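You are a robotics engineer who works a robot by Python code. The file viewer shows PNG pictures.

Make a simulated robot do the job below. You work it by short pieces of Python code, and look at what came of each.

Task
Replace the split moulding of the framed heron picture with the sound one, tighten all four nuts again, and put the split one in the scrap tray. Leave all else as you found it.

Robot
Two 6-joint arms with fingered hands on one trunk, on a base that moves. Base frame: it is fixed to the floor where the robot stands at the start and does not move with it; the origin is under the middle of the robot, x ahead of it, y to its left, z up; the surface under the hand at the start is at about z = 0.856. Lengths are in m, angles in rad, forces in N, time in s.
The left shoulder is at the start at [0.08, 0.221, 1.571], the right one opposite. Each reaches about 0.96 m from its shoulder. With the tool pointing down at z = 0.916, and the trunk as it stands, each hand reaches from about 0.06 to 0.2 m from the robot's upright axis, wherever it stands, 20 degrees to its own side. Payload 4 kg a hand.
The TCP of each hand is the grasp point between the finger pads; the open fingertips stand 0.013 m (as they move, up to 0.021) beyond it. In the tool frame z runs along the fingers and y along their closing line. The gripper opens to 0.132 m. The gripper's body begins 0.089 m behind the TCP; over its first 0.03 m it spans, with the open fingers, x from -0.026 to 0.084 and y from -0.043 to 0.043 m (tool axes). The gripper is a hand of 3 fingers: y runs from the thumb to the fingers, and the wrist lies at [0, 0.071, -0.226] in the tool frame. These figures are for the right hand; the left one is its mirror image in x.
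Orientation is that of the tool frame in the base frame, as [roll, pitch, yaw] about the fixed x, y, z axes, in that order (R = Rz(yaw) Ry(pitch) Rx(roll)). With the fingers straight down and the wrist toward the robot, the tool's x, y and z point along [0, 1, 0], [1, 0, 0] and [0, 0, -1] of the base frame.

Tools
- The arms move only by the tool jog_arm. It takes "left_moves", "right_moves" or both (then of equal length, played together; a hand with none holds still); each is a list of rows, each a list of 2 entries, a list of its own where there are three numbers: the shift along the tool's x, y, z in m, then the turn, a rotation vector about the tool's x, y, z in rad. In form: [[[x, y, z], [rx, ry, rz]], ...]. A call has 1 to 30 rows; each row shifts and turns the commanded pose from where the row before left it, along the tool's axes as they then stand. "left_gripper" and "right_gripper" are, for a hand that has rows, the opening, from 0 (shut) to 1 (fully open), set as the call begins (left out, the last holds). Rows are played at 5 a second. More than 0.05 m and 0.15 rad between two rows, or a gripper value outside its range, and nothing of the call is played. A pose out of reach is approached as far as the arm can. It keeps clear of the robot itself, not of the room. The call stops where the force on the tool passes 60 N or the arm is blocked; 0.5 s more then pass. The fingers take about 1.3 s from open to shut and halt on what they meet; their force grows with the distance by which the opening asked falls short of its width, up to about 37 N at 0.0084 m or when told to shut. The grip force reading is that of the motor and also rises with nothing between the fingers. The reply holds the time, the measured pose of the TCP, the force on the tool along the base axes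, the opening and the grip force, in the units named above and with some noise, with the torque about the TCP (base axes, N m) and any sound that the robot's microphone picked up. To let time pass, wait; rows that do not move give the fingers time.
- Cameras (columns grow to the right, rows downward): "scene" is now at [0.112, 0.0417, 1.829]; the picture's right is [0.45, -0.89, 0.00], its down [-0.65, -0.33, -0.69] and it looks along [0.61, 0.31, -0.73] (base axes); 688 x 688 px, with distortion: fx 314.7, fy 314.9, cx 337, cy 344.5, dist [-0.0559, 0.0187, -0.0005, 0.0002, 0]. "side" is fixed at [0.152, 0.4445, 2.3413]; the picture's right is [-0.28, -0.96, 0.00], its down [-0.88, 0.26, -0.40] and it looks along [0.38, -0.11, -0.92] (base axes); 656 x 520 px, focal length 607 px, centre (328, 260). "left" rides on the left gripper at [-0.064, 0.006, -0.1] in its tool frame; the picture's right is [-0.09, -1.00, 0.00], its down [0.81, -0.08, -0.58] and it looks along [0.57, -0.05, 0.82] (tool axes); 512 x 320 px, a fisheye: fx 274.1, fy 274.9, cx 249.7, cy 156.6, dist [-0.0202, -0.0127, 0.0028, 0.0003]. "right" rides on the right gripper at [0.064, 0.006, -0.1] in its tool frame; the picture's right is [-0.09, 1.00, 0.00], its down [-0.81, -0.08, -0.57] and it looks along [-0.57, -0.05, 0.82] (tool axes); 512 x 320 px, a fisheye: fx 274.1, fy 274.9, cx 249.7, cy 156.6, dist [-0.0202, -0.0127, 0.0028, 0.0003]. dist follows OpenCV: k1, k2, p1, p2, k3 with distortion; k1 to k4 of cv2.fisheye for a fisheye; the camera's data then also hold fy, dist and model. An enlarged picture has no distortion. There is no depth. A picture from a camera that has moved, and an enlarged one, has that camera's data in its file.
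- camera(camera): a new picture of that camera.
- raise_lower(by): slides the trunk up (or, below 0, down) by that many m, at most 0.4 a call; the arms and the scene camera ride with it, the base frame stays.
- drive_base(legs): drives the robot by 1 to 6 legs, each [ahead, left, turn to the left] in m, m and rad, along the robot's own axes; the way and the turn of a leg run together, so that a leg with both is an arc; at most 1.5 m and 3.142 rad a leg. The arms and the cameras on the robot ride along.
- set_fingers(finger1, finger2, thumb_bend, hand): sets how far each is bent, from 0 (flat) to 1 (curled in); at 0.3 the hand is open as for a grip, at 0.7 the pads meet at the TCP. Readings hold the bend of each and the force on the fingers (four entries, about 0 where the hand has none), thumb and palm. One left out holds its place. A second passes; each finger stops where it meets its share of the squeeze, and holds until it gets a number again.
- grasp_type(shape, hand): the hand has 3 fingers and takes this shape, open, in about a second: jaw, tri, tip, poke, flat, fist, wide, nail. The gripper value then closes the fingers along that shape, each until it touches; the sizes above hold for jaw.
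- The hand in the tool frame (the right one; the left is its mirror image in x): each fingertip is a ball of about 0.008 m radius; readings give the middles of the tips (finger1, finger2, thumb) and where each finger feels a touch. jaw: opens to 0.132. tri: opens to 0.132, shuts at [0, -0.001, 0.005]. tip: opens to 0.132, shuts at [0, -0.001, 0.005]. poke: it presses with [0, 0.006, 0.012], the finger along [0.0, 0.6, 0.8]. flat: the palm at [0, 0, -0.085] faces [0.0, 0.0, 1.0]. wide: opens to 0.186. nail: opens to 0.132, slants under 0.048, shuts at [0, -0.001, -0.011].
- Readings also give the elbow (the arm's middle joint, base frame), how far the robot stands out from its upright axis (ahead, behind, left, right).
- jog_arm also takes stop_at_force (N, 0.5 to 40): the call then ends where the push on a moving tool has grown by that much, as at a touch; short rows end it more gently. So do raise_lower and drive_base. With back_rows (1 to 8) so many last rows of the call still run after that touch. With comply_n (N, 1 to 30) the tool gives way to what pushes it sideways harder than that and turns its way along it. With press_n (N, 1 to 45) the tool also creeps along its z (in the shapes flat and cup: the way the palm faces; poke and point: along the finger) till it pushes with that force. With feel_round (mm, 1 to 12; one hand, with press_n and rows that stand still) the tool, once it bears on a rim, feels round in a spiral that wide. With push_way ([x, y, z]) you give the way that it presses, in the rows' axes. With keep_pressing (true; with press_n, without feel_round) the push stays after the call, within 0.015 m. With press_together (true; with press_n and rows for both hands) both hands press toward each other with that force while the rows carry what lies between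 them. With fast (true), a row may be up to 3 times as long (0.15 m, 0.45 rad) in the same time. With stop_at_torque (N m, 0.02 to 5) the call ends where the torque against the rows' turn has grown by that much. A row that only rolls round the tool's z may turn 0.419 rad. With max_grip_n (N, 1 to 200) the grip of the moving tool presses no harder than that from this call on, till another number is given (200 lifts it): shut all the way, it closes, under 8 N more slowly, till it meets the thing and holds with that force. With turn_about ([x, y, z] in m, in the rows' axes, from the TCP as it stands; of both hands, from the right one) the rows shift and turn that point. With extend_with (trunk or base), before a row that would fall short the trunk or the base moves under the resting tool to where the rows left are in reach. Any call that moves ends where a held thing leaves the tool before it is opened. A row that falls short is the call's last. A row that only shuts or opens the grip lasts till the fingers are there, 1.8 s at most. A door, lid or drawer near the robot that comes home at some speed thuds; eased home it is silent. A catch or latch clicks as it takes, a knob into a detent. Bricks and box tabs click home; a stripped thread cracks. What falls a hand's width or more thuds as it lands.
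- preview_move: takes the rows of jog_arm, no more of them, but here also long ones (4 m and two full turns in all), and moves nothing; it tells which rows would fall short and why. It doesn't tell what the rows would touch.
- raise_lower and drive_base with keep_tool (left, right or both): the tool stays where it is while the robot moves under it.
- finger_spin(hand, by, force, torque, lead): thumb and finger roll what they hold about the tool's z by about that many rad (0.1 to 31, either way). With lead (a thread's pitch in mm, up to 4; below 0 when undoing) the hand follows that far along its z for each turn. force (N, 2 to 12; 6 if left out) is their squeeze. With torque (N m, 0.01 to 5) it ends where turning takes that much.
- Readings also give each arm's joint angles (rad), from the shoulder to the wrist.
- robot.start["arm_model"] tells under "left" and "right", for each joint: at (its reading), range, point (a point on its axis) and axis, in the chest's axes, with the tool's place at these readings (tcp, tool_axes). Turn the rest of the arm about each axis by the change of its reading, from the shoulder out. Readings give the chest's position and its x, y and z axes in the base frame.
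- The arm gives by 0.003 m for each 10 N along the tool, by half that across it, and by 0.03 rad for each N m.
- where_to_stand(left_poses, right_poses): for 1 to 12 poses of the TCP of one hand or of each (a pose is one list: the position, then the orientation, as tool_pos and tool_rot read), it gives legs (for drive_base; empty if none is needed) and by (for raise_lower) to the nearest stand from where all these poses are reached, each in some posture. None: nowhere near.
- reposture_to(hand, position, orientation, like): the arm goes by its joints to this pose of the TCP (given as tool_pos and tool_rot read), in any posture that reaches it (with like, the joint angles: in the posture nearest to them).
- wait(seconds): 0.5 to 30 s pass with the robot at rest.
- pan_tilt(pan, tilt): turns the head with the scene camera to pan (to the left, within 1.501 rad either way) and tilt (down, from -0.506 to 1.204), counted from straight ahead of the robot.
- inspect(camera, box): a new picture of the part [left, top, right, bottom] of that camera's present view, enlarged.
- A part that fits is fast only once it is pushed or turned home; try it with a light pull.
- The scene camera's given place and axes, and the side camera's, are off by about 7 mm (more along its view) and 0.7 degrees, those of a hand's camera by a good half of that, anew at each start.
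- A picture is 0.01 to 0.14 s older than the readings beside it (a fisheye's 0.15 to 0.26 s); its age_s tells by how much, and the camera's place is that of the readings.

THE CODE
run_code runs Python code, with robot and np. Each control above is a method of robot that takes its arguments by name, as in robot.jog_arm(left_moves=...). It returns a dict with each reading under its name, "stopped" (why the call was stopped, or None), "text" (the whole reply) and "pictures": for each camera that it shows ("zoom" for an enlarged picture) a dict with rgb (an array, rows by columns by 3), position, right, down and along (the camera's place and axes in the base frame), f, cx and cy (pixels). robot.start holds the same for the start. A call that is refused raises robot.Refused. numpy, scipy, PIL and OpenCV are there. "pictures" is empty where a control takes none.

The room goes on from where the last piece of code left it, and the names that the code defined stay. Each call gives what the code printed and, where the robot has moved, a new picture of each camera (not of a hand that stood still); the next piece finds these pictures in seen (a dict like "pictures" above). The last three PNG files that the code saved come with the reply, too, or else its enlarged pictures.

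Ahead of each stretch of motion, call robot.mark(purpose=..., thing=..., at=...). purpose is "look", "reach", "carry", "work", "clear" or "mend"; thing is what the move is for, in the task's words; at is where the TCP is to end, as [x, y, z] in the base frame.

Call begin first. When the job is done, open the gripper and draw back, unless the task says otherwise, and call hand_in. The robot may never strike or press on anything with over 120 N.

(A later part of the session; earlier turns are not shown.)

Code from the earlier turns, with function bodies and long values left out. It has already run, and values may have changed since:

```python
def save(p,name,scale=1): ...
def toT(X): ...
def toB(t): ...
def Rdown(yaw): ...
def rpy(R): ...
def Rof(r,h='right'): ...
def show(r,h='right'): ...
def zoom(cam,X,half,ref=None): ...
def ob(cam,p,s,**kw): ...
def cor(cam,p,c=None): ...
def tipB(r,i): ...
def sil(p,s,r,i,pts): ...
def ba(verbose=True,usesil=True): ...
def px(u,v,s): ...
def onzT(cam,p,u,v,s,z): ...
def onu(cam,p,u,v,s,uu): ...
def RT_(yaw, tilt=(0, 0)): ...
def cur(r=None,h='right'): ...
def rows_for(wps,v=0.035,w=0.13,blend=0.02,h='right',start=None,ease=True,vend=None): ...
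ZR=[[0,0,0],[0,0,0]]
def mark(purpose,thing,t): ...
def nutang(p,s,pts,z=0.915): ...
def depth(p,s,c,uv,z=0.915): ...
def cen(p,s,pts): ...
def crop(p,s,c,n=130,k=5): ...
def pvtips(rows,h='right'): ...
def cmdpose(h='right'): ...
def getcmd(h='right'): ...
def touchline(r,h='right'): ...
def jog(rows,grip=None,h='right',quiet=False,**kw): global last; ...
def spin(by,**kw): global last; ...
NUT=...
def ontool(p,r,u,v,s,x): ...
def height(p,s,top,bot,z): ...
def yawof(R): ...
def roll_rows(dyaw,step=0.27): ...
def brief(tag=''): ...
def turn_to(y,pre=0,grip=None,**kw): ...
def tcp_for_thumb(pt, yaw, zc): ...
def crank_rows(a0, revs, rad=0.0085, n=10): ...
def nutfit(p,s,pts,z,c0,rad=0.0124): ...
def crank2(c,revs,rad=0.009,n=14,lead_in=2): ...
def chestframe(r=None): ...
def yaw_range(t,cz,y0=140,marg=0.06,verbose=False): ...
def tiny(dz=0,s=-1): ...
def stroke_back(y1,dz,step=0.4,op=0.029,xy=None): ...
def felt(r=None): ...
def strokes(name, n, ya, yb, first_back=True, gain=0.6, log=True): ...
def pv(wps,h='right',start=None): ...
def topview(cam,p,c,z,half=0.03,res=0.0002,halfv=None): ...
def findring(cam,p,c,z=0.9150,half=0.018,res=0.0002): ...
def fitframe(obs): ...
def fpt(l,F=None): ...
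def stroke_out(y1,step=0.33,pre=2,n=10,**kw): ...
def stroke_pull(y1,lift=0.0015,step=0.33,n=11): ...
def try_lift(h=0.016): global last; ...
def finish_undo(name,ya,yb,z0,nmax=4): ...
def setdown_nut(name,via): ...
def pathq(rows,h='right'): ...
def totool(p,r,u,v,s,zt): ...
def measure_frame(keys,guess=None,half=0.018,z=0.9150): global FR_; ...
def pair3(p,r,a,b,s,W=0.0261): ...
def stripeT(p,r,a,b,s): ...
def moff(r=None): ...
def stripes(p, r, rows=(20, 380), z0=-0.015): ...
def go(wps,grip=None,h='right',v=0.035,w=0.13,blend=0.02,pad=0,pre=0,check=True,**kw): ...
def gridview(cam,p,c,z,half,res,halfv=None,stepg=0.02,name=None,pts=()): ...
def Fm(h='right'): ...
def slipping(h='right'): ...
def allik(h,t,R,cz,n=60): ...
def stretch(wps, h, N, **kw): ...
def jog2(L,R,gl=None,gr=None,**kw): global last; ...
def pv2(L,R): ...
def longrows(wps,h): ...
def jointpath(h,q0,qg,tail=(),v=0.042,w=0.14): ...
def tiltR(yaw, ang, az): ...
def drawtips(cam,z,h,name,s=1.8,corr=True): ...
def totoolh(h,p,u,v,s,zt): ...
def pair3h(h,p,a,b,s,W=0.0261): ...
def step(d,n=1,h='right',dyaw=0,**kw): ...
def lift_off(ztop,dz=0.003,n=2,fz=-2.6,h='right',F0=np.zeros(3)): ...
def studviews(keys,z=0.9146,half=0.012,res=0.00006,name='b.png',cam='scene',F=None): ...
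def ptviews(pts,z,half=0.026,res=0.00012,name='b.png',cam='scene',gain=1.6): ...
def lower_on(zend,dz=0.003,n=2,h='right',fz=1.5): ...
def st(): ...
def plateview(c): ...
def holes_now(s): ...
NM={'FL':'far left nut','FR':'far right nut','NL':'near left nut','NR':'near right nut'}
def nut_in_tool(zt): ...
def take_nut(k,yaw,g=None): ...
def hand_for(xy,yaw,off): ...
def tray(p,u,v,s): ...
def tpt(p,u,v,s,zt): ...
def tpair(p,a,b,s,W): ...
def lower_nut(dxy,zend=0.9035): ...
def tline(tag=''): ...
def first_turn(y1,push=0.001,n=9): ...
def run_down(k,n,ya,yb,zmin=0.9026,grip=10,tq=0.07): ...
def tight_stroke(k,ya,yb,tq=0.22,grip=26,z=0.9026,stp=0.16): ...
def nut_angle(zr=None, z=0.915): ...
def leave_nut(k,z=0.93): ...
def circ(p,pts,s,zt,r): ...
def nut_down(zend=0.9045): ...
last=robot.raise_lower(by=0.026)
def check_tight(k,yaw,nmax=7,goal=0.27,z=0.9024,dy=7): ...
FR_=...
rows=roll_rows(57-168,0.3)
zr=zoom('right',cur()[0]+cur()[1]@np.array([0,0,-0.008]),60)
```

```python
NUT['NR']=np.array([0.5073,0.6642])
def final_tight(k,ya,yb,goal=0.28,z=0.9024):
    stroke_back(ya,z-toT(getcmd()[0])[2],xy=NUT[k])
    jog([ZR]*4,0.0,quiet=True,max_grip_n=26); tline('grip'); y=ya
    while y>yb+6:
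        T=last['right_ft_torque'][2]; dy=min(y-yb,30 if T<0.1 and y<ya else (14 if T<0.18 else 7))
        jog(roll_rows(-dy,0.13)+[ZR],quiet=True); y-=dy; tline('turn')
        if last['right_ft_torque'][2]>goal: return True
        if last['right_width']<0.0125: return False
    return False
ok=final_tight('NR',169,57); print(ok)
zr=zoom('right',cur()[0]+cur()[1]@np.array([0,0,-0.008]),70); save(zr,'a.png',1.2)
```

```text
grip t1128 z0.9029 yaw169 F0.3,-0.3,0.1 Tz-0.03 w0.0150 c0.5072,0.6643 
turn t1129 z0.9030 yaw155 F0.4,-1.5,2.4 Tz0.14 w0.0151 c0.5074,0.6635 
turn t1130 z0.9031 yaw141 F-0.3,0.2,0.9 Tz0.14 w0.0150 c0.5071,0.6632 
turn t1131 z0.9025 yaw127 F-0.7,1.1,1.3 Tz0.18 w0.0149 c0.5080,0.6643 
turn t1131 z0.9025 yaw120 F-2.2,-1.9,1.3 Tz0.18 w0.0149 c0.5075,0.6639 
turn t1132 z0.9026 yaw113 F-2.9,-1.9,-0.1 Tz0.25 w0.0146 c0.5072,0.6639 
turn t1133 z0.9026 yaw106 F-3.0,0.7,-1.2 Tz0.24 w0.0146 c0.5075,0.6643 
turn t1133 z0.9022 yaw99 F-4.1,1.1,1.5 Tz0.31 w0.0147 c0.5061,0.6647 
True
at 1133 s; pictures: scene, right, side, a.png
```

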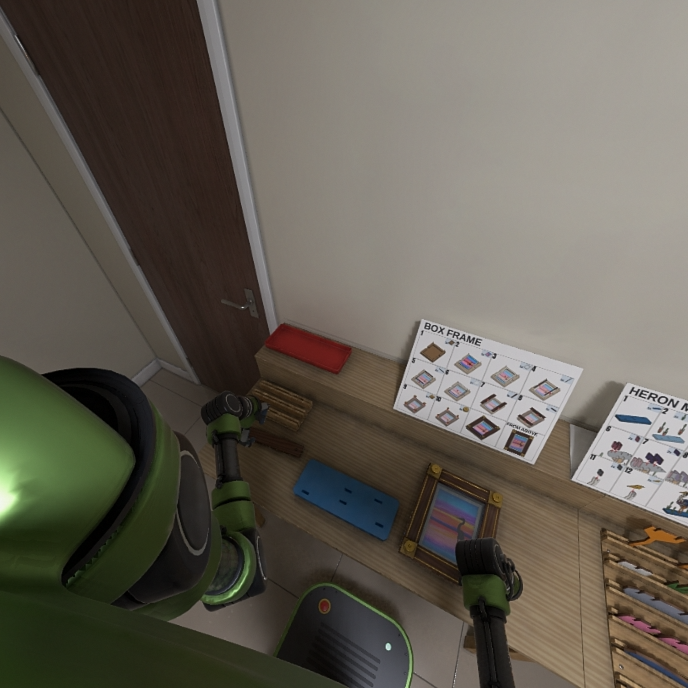

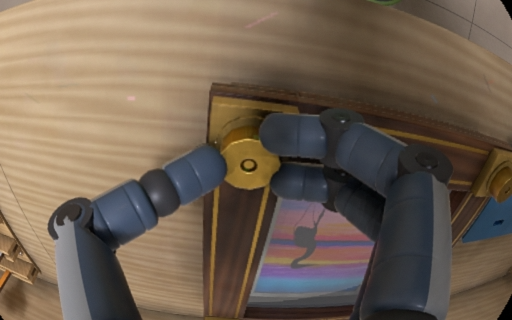

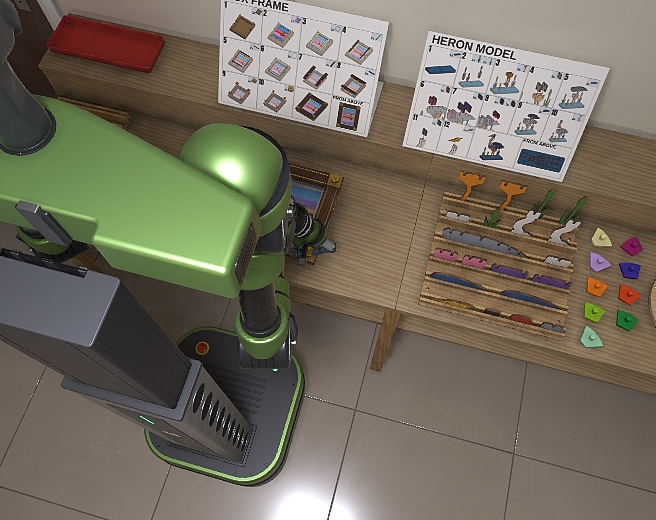

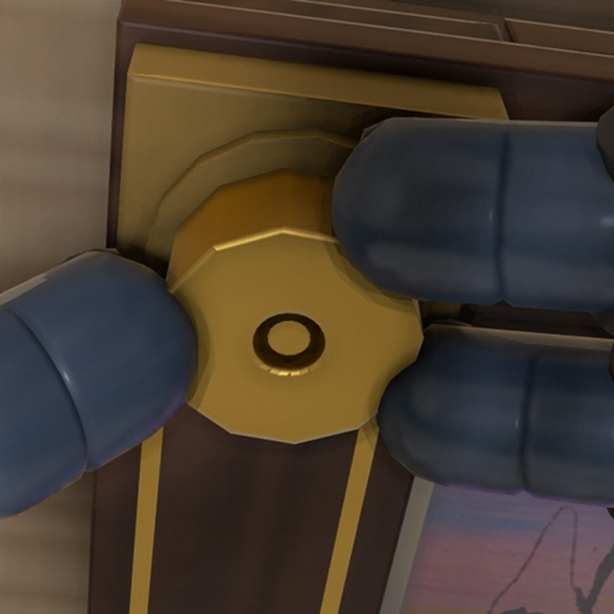

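```python
import inspect as _i
print(cur(h='right'), cur(h='left'))
print(NUT, FR_)
```

```text
(array([0.777 , 0.3056, 0.9022]), array([[-0.9277,  0.3733, -0.0026],
       [ 0.3733,  0.9277,  0.0071],
       [ 0.005 ,  0.0056, -1.    ]])) (array([1.2202, 0.8634, 0.957 ]), array([[-0.5228, -0.8524,  0.0014],
       [-0.8524,  0.5228,  0.0073],
       [-0.007 ,  0.0026, -1.    ]]))
{'NR': array([0.5073, 0.6642]), 'FR': array([0.7384, 0.6618]), 'NL': array([0.5162, 0.8472]), 'FL': array([0.7455, 0.8428])} [ 0.6281  0.7535 -0.0314]
at 1133 s; pictures: none, as the robot has not moved
```

```python
t=leave_nut('NR',0.94)
print(t,last['right_finger forces'],last['right_width'])
p,R=getcmd('right'); print(toT(p),yawof(R))
go([([t[0],t[1],0.925],yawof(R)),([t[0]+0.01,t[1],0.945],yawof(R)+10)],pad=2)
measure_frame(['FL','FR','NL','NR'])
```

```text
[0.5073 0.6642 0.9024] [0.1, 0.1, 0.0, 0.0, 0.0, 0.0] 0.0338
[0.5073 0.6642 0.9024] 99.00002003629109
t 1136.8 stop None | T [0.5163 0.6632 0.9445] yaw 109.01 zax [ 0.0006 -0.0047 -1.    ] | F [0.5 0.4 0. ] Tq [-0.05 -0.02  0.01] | w 0.0338 gf 0.1 ff [0.0, 0.1, 0.0, 0.0, 0.0, 0.0] | q [-0.255, -0.361, 0.0, 1.901, -0.703, -1.494, -1.616] chest z 1.5831
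   FL [0.7433 0.8353] 0.9
   FR [0.7361 0.6556] 0.88
   NL [0.5134 0.8445] 0.94
   NR [0.4996 0.6782] 0.17
frame [0.6248 0.75  ] -2.29 deg res 0.0001
at 1137 s; pictures: scene, right, side, 1481_zoom.png, 1483_zoom.png, 1485_zoom.png
```

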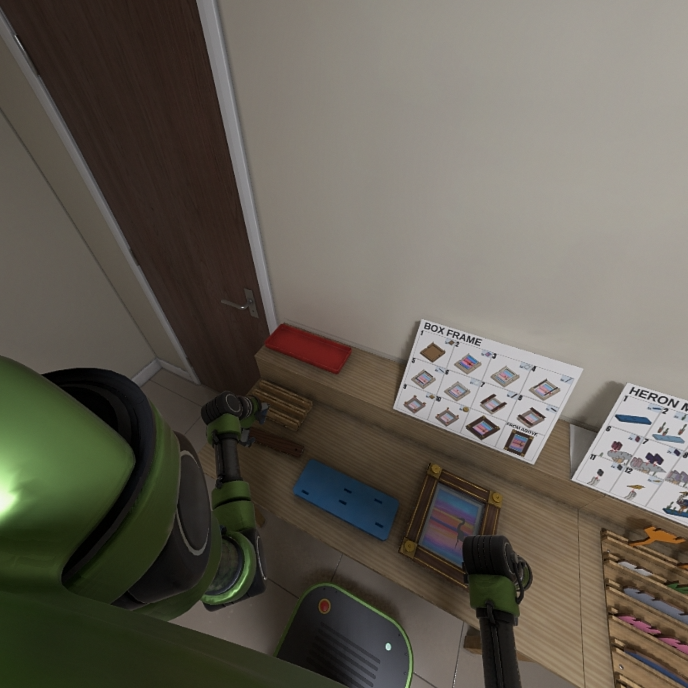

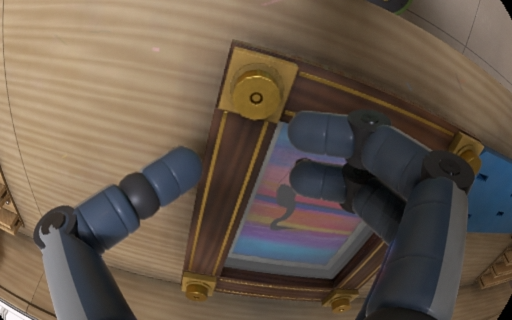

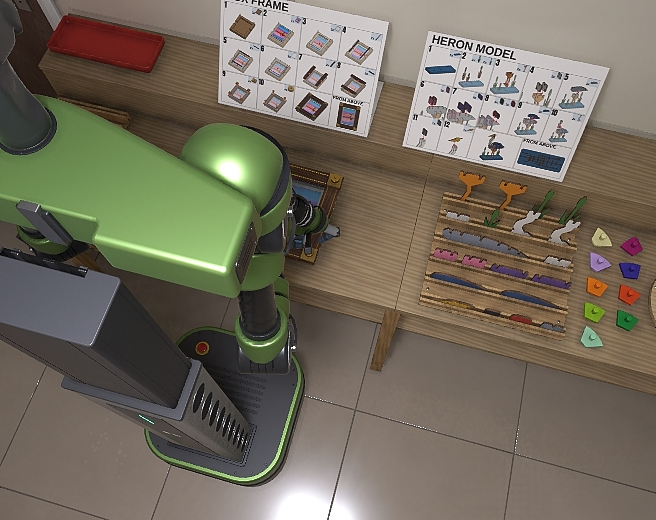

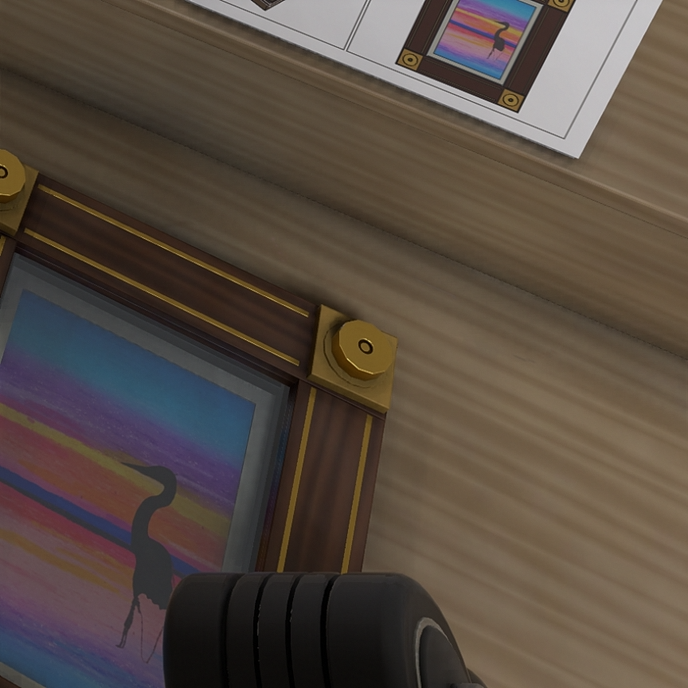

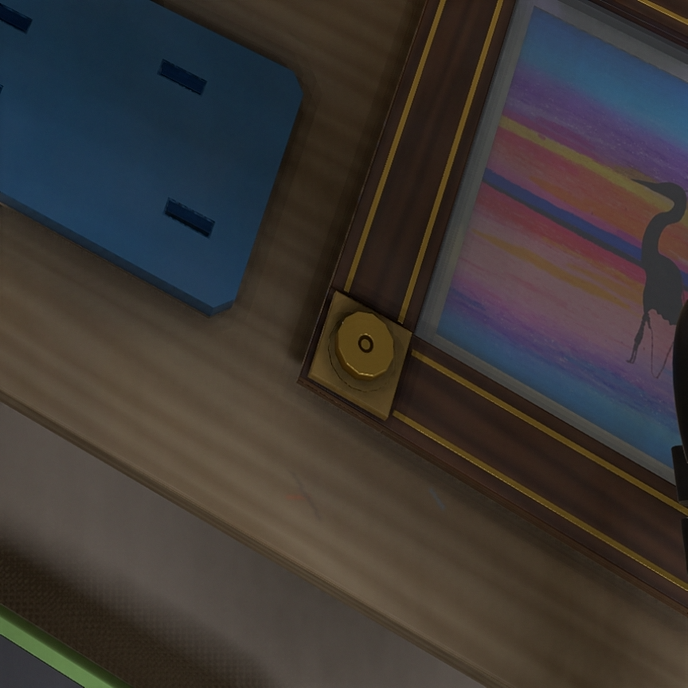

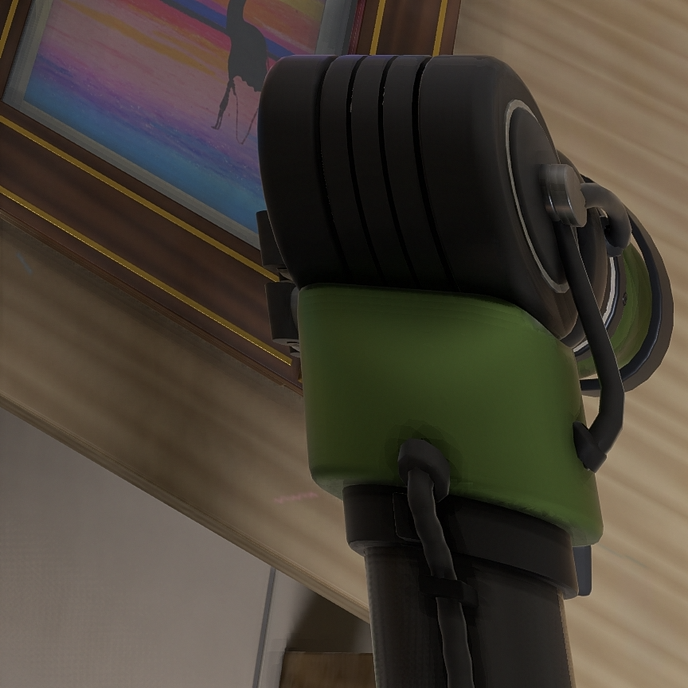

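```python
mark('reach',NM['FR'],[*NUT['FR'],0.9024])
go([([*NUT['FR'],0.935],140)],v=0.035,pad=2)
print(studviews(['FR']))
```

```text
t 1139.1 stop None | T [0.7363 0.6545 0.9329] yaw 139.78 zax [-0.0014 -0.0041 -1.    ] | F [0.7 0.2 0.1] Tq [ 0.02  0.03 -0.01] | w 0.0338 gf 0.0 ff [0.0, 0.1, 0.1, 0.1, 0.1, 0.0] | q [-0.077, 0.127, 0.0, 1.391, -0.546, -1.045, -2.206] chest z 1.5836
FR [0.7361 0.6555]
None
at 1139 s; pictures: scene, right, side, b.png
```

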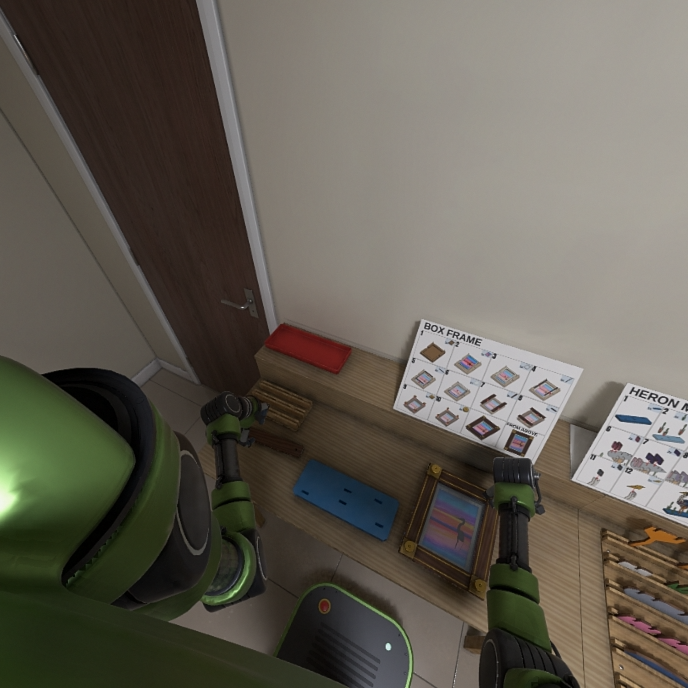

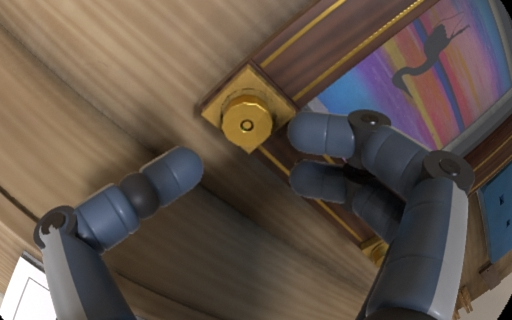

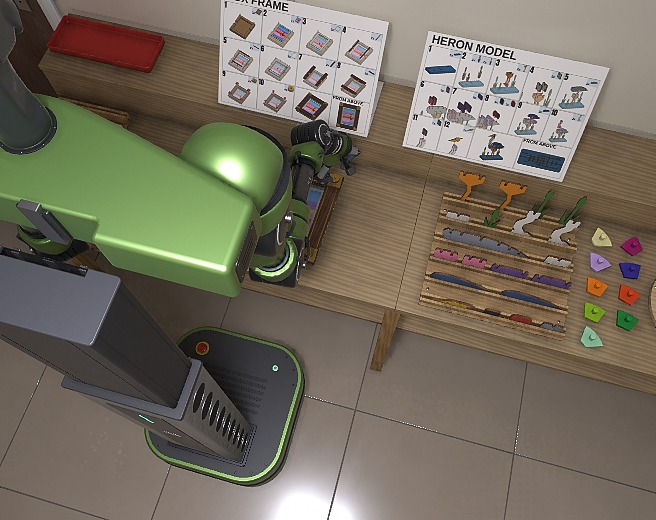

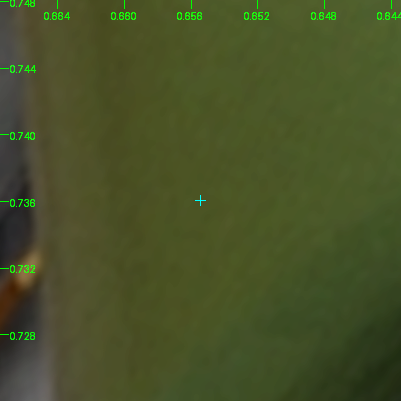

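```python
zr=zoom('right',toB([*NUT['FR'],0.915]),60)
c,sc=findring('right',zr,NUT['FR'],0.915,0.014); print(c,sc, toT(cur()[0]), toT(getcmd('right')[0]))
studviews(['FR'],cam='right',half=0.02,res=0.00007)
```

```text
[0.7343 0.6533] 0.91 [0.7363 0.6545 0.9329] [0.7361 0.6555 0.935 ]
FR [0.7361 0.6555]
at 1139 s; pictures: b.png
```

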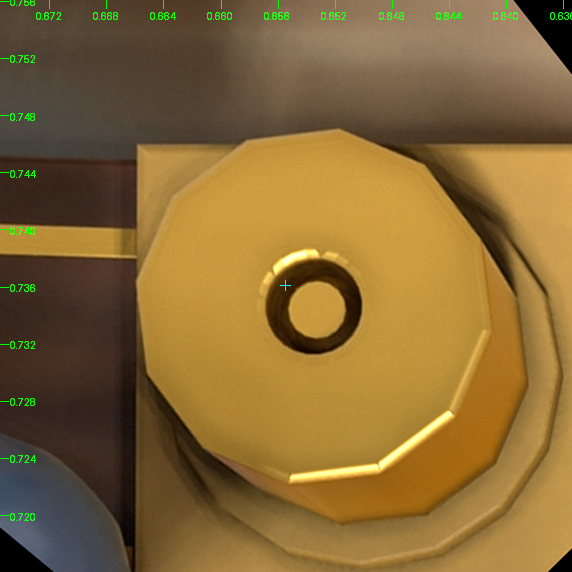

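```python
NUT['FR']=np.array([0.7347,0.6546])
mark('work','far right nut',[*NUT['FR'],0.9024])
check_tight('FR',140,z=0.9036,goal=0.30,nmax=5)
```

```text
t 1140.6 stop None | T [0.7349 0.6564 0.9033] yaw 139.78 zax [-0.0023 -0.0033 -1.    ] | F [-0.3 -0.1  0.1] Tq [0.01 0.03 0.05] | w 0.0287 gf 0.2 ff [0.1, 0.0, 0.0, 0.0, 0.1, 0.0] | q [-0.079, 0.143, 0.0, 1.283, -0.578, -0.969, -2.145] chest z 1.5828
[0.7353 0.6544]
grip t1143 z0.9047 yaw140 F-1.7,-0.9,1.9 Tz-0.03 w0.0154 c0.7368,0.6564 
turn t1144 z0.9047 yaw133 F-5.8,1.7,5.2 Tz0.35 w0.0143 c0.7385,0.6569
at 1144 s; pictures: scene, right, side, a.png
```

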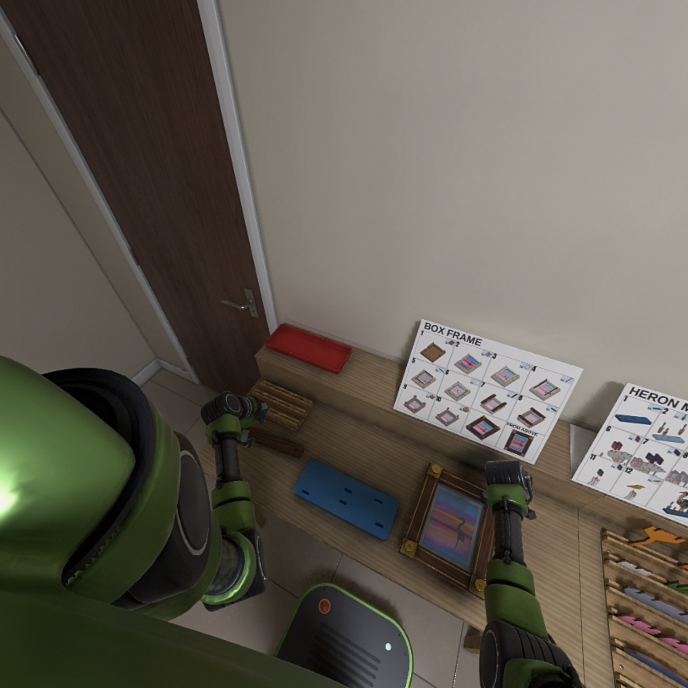

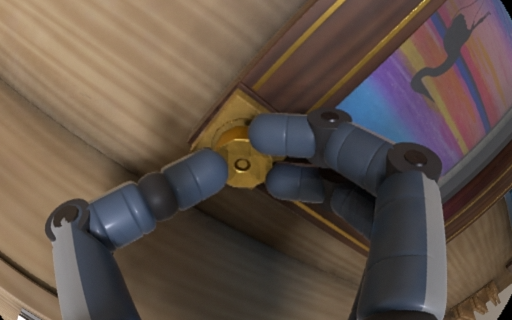

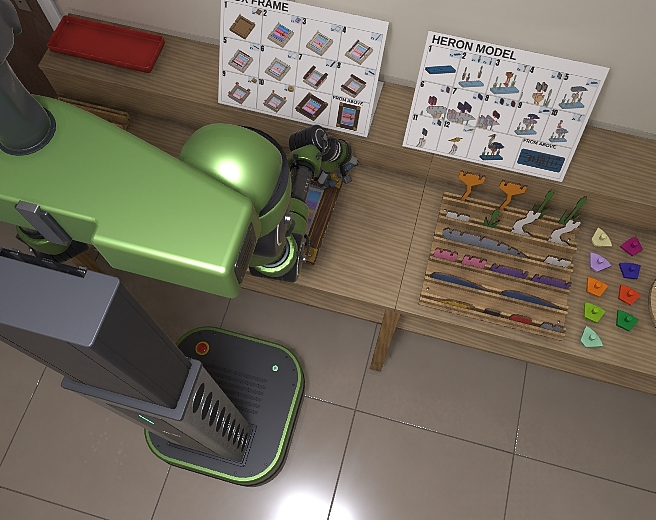

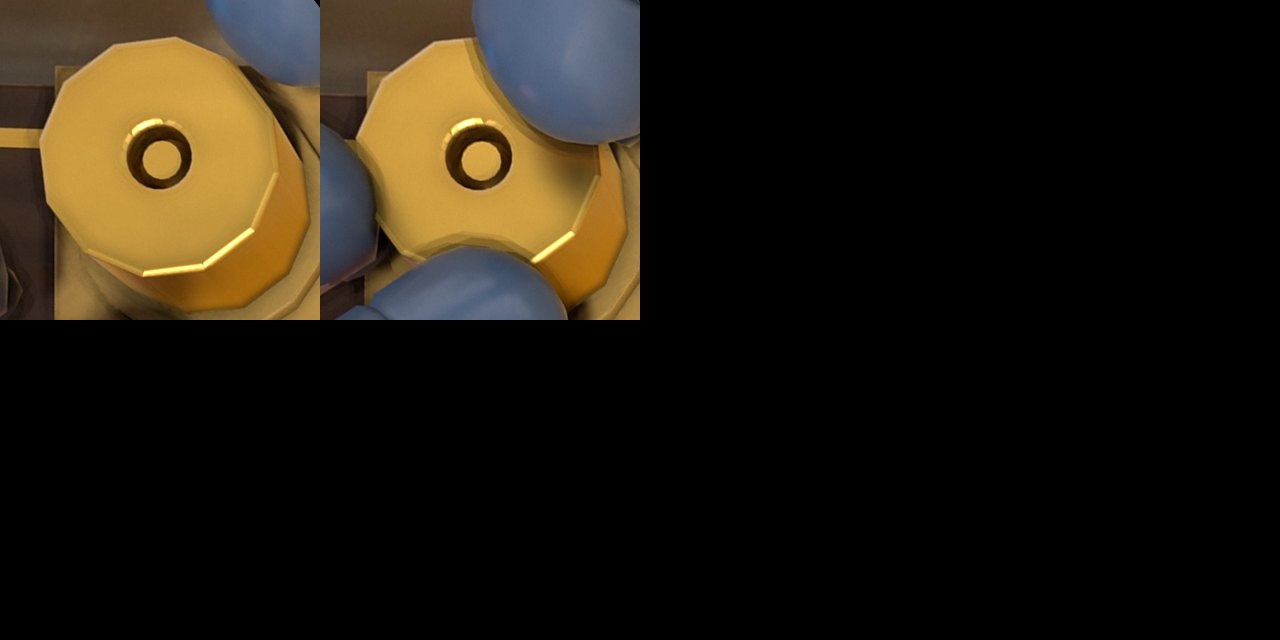

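```python
t=leave_nut('FR',0.935)
g=fpt([-0.115,0]); print(g)
mark('reach','framed heron picture',[*g,0.876])
go([([t[0],t[1],0.932],135),([t[0]-0.04,t[1]+0.02,0.945],142),([g[0]+0.02,g[1]-0.005,0.94],174),([*g,0.925],177.7)],grip=0.034,v=0.03,pad=2)
measure_frame(['FL','FR','NL','NR'])
```

```text
[0.5099 0.7546]
t 1148.6 stop None | T [0.5087 0.7564 0.9255] yaw 177.60 zax [-0.0037 -0.0018 -1.    ] | F [0.4 0.6 0.2] Tq [ 0.02 -0.01  0.  ] | w 0.034 gf 0.0 ff [0.1, 0.0, 0.0, 0.0, 0.0, 0.0] | q [-0.457, -0.464, 0.0, 1.915, -0.414, -0.86, -2.471] chest z 1.582
   FL [0.7435 0.8353] 0.91
   FR [0.7365 0.6557] 0.88
   NL [0.5137 0.8445] 0.94
   NR [0.5037 0.6599] 0.24
frame [0.6251 0.75  ] -2.25 deg res 0.0001
at 1149 s; pictures: scene, right, side, 1509_zoom.png, 1511_zoom.png, 1513_zoom.png
```

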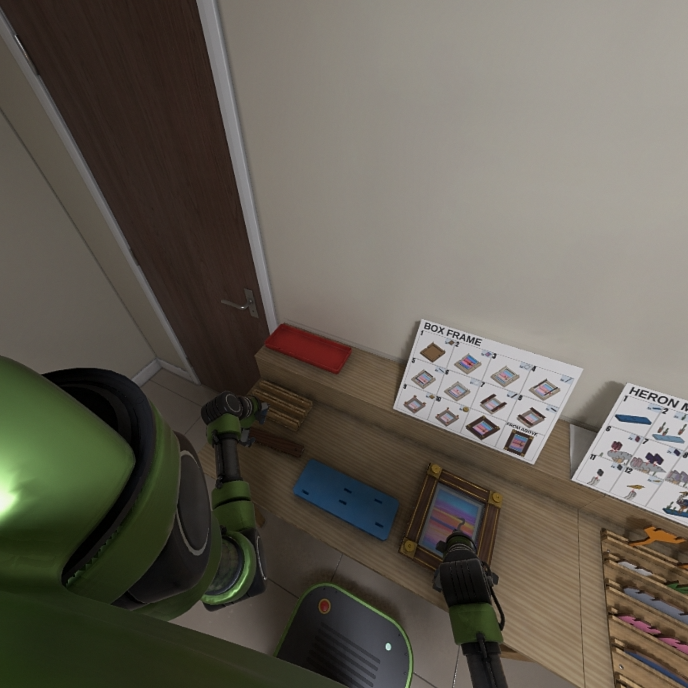

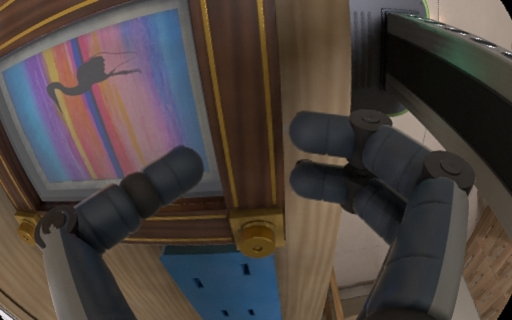

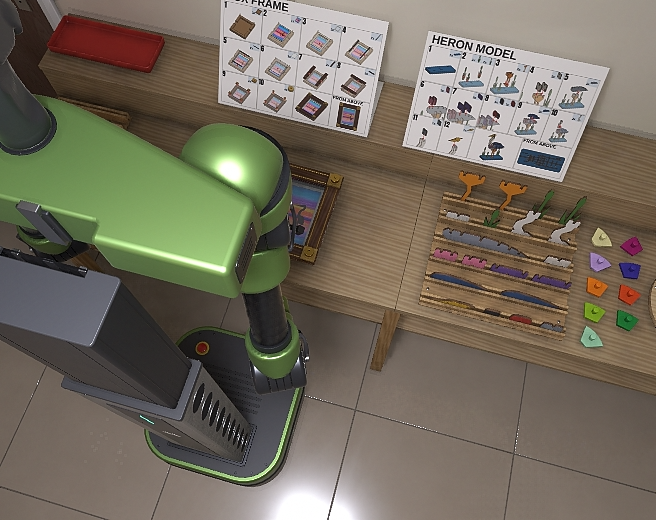

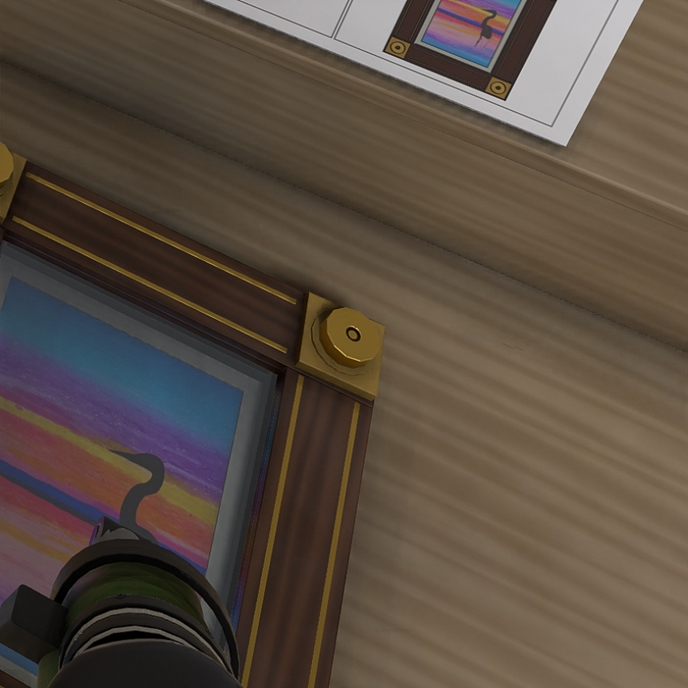

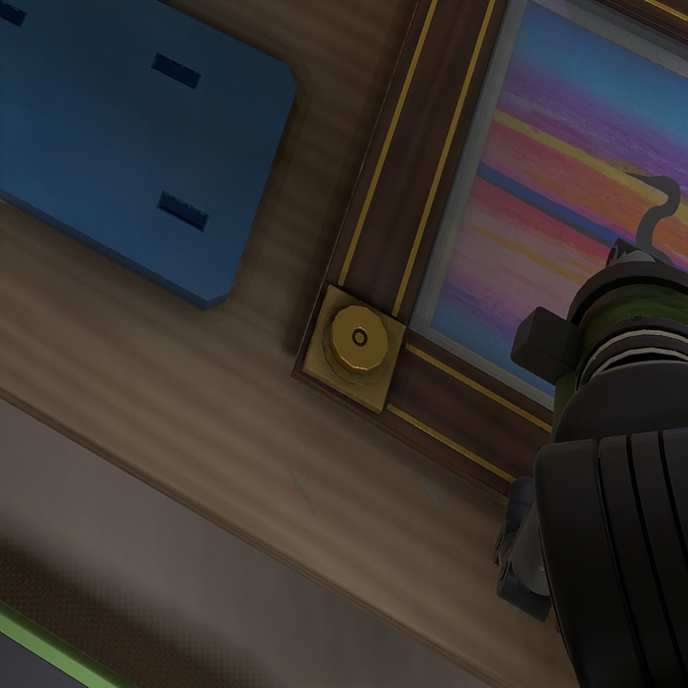

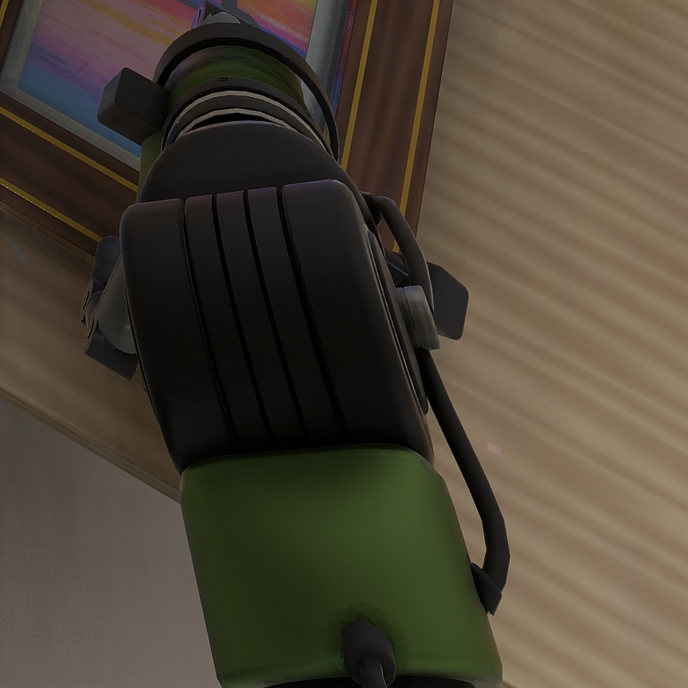

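```python
print(st())
g=fpt([-0.115,0])
jog([ZR]*2,0.047,quiet=True)
go([([g[0]+0.0005,g[1]-0.001,0.884],177.7)],v=0.012,pad=2)
print(last.get('right_touch'), last['right_fingertips'])
```

```text
pitch 1.0 deg  top 0.0034  y -0.0008 yawoff 1.61
[[ 0.0402 -0.0009  0.0037]
 [ 0.0037 -0.0008  0.0035]
 [-0.0505  0.0017  0.0021]]
t 1151.1 stop None | T [0.511  0.7545 0.884 ] yaw 177.54 zax [-0.0026 -0.0009 -1.    ] | F [0.9 0.9 0.8] Tq [0.01 0.01 0.02] | w 0.0468 gf 0.0 ff [0.0, 0.0, 0.0, 0.1, 0.0, 0.0] | q [-0.445, -0.426, 0.0, 1.765, -0.449, -0.752, -2.423] chest z 1.582
None [[0.012, 0.0303, -0.0106], [-0.0115, 0.0311, -0.0101], [0.0002, -0.0324, -0.0127]]
at 1151 s; pictures: scene, right, side, 1516_zoom.png
```

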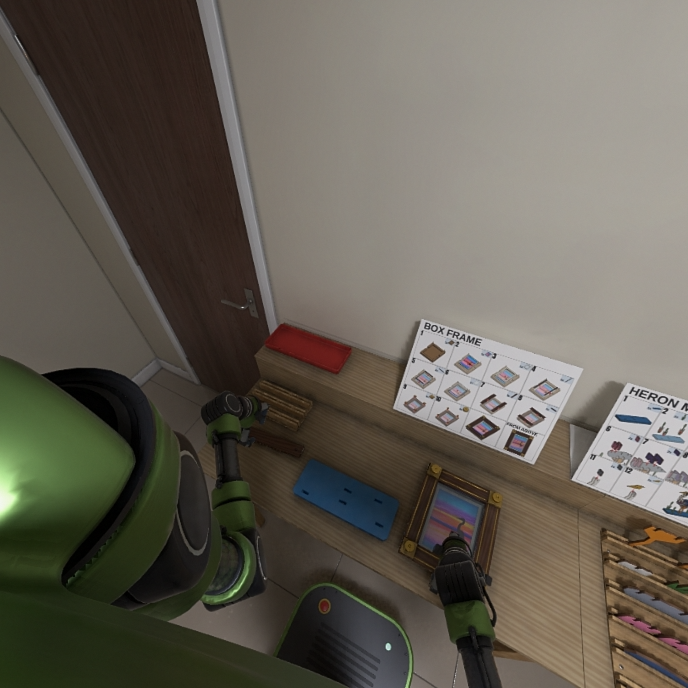

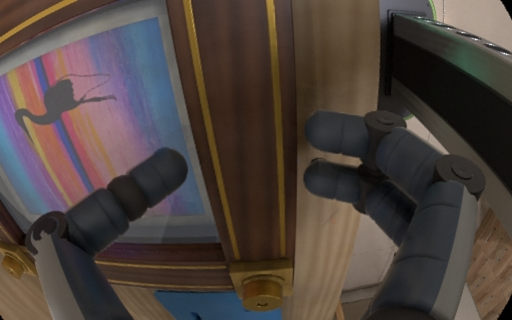

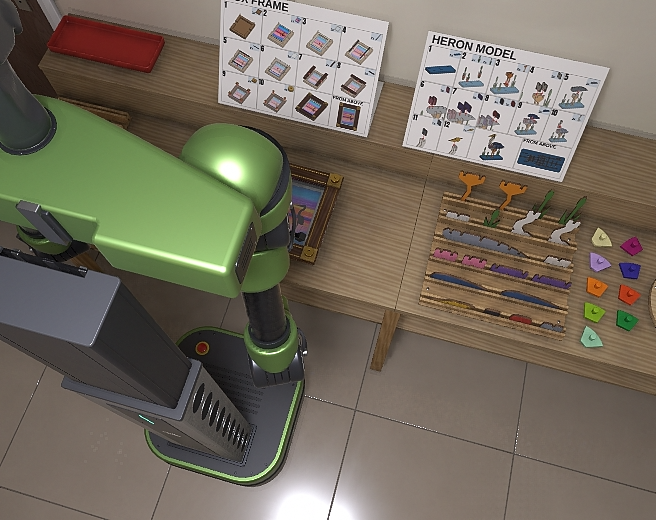

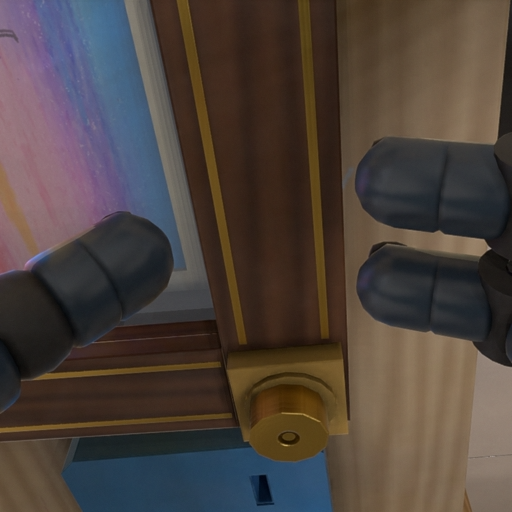

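```python
step([0,0,-0.0065],2)
jog([ZR]*4,0.0,quiet=True,max_grip_n=20); print(last['right_width'],last['right_finger forces'],Fm('right'))
mark('carry','framed heron picture',[0.562,0.754,0.877])
step([0.030,0,0],10,dyaw=1.5)
measure_frame(['FL','FR','NL'])
```

```text
T [0.5121 0.7533 0.8786] Fm [ 0.1  0.1 -0. ] Tq [ 0.01 -0.01  0.03] w 0.0468 ff [0.0, 0.0, 0.0] touch yz [] 
0.0305 [0.9, 0.9, 0.1, 0.0, 2.5, 0.0] [-1.6512 -0.6528  9.52  ]
T [0.5383 0.7536 0.8812] Fm [-11.1  -0.3   8.6] Tq [ 0.29 -0.7   0.2 ] w 0.0177 ff [6.9, 6.9, 6.0] touch yz [[0.0182, -0.0117], [0.0168, -0.0113], [-0.0031, -0.0111]] 
   FL [0.7431 0.8465] 0.35
   FR [0.7402 0.6486] 0.44
   NL [0.5191 0.8555] 0.37
at 1158 s; pictures: scene, right, side, 1524_zoom.png, 1526_zoom.png, 1528_zoom.png
```

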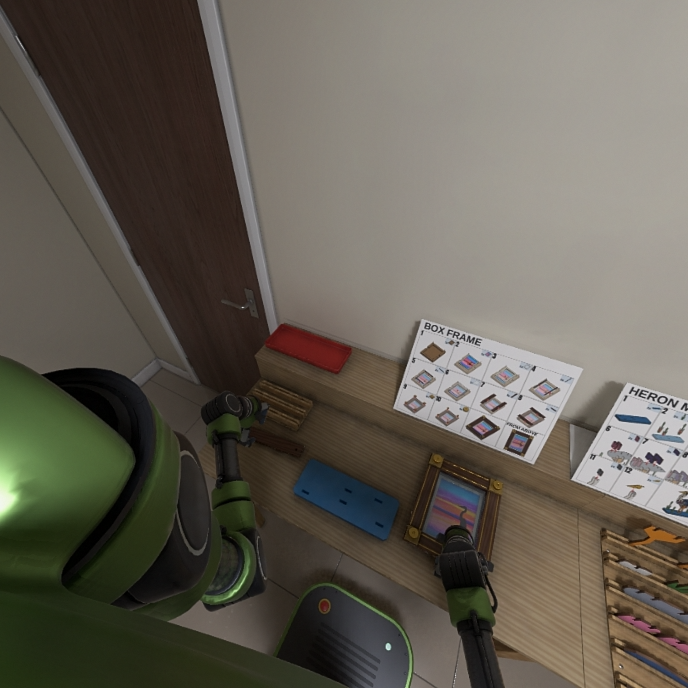

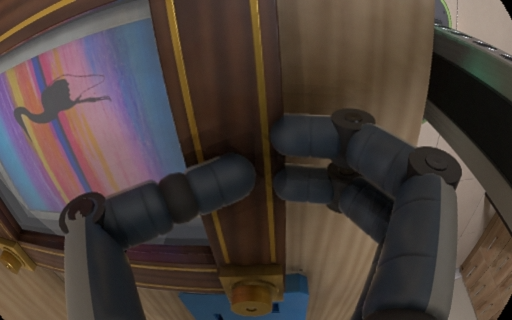

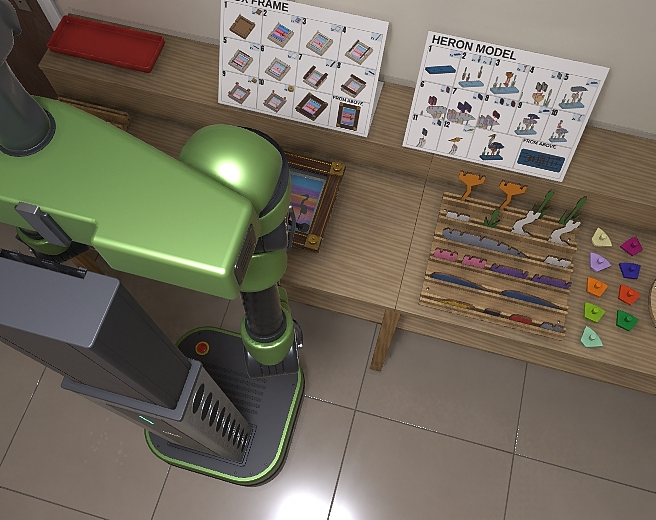

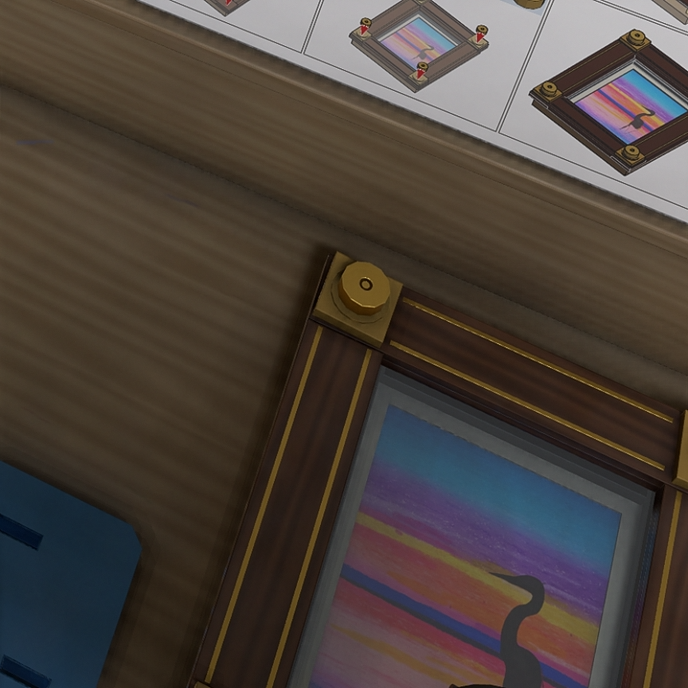

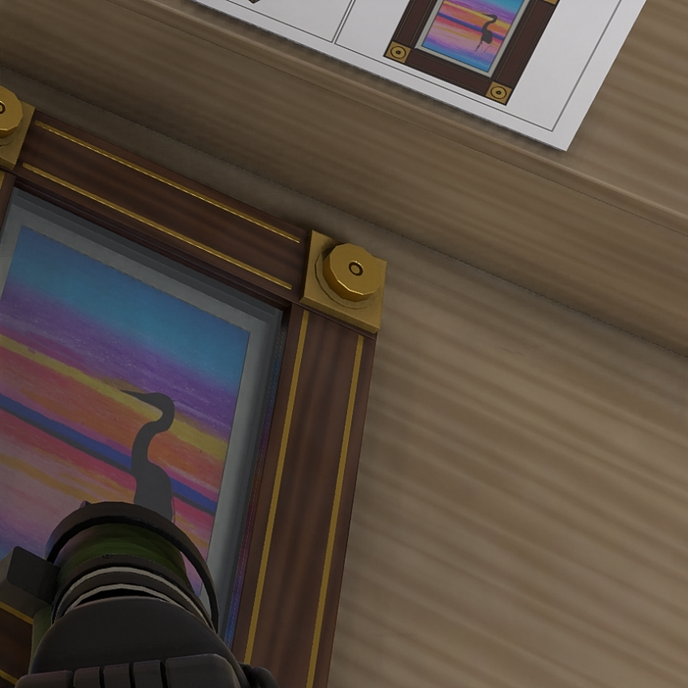

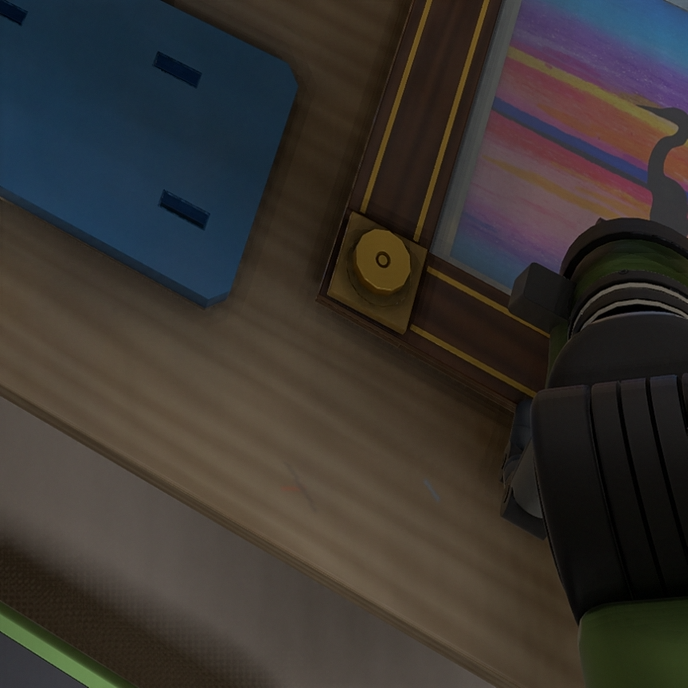

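```python
measure_frame(['FL','FR','NL'],guess=np.array([0.651,0.751,np.radians(-1.5)]))
```

```text
FL [0.7779 0.839 ] 0.89
   FR [0.7738 0.659 ] 0.88
   NL [0.5478 0.844 ] 0.92
frame [0.6609 0.7515] -1.26 deg res 0.0001
at 1158 s; pictures: 1531_zoom.png, 1533_zoom.png, 1535_zoom.png
```

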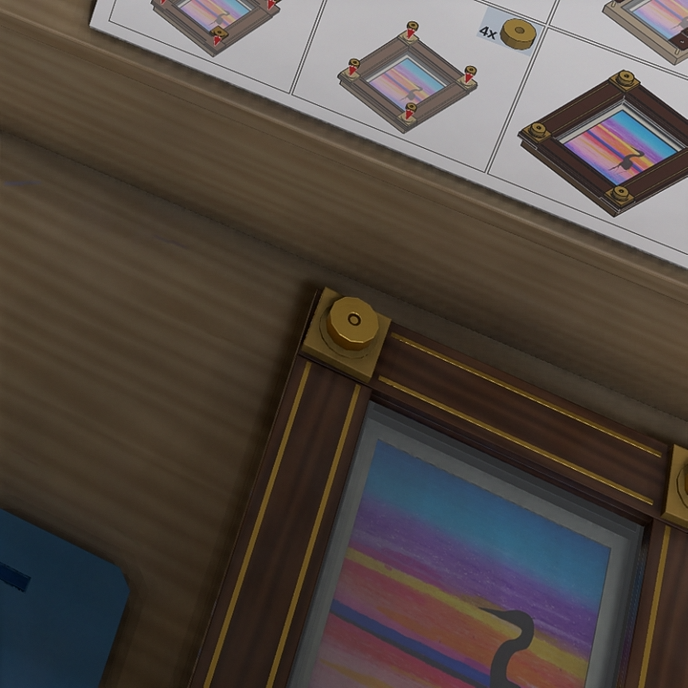

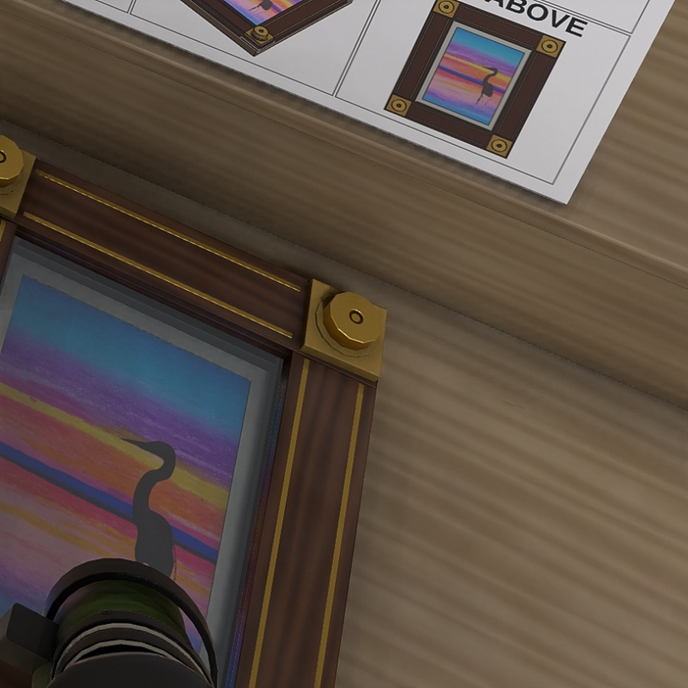

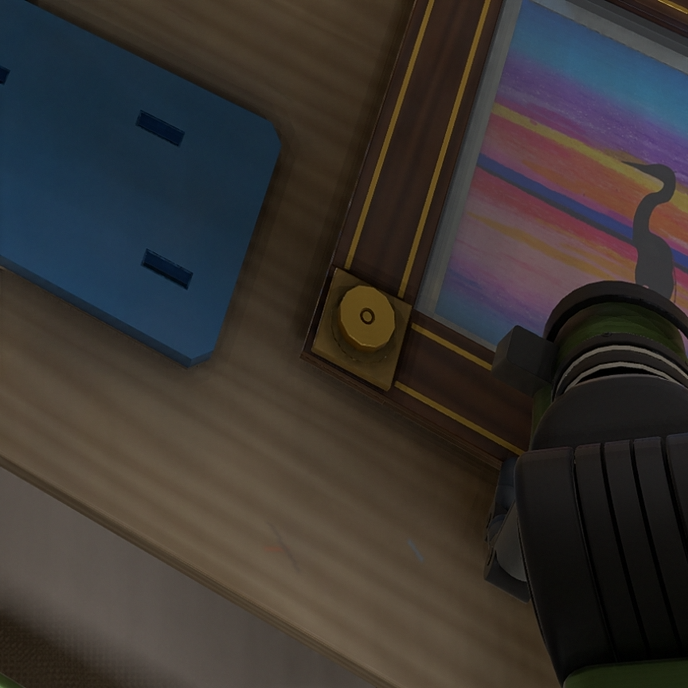

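```python
step([0.0145,0.001,0],5,dyaw=1.0)
measure_frame(['FL','FR','NL'],guess=np.array([0.676,0.753,np.radians(-0.5)]))
```

```text
T [0.5509 0.7535 0.8777] Fm [-10.8   0.4   3.8] Tq [ 0.07 -0.26 -0.05] w 0.0 ff [0.1, 0.0, 0.1] touch yz [] 
   FL [0.7926 0.839 ] 0.34
   FR [0.7902 0.6622] 0.33
   NL [0.5618 0.8466] 0.4
at 1161 s; pictures: scene, right, side, 1538_zoom.png, 1540_zoom.png, 1542_zoom.png
```

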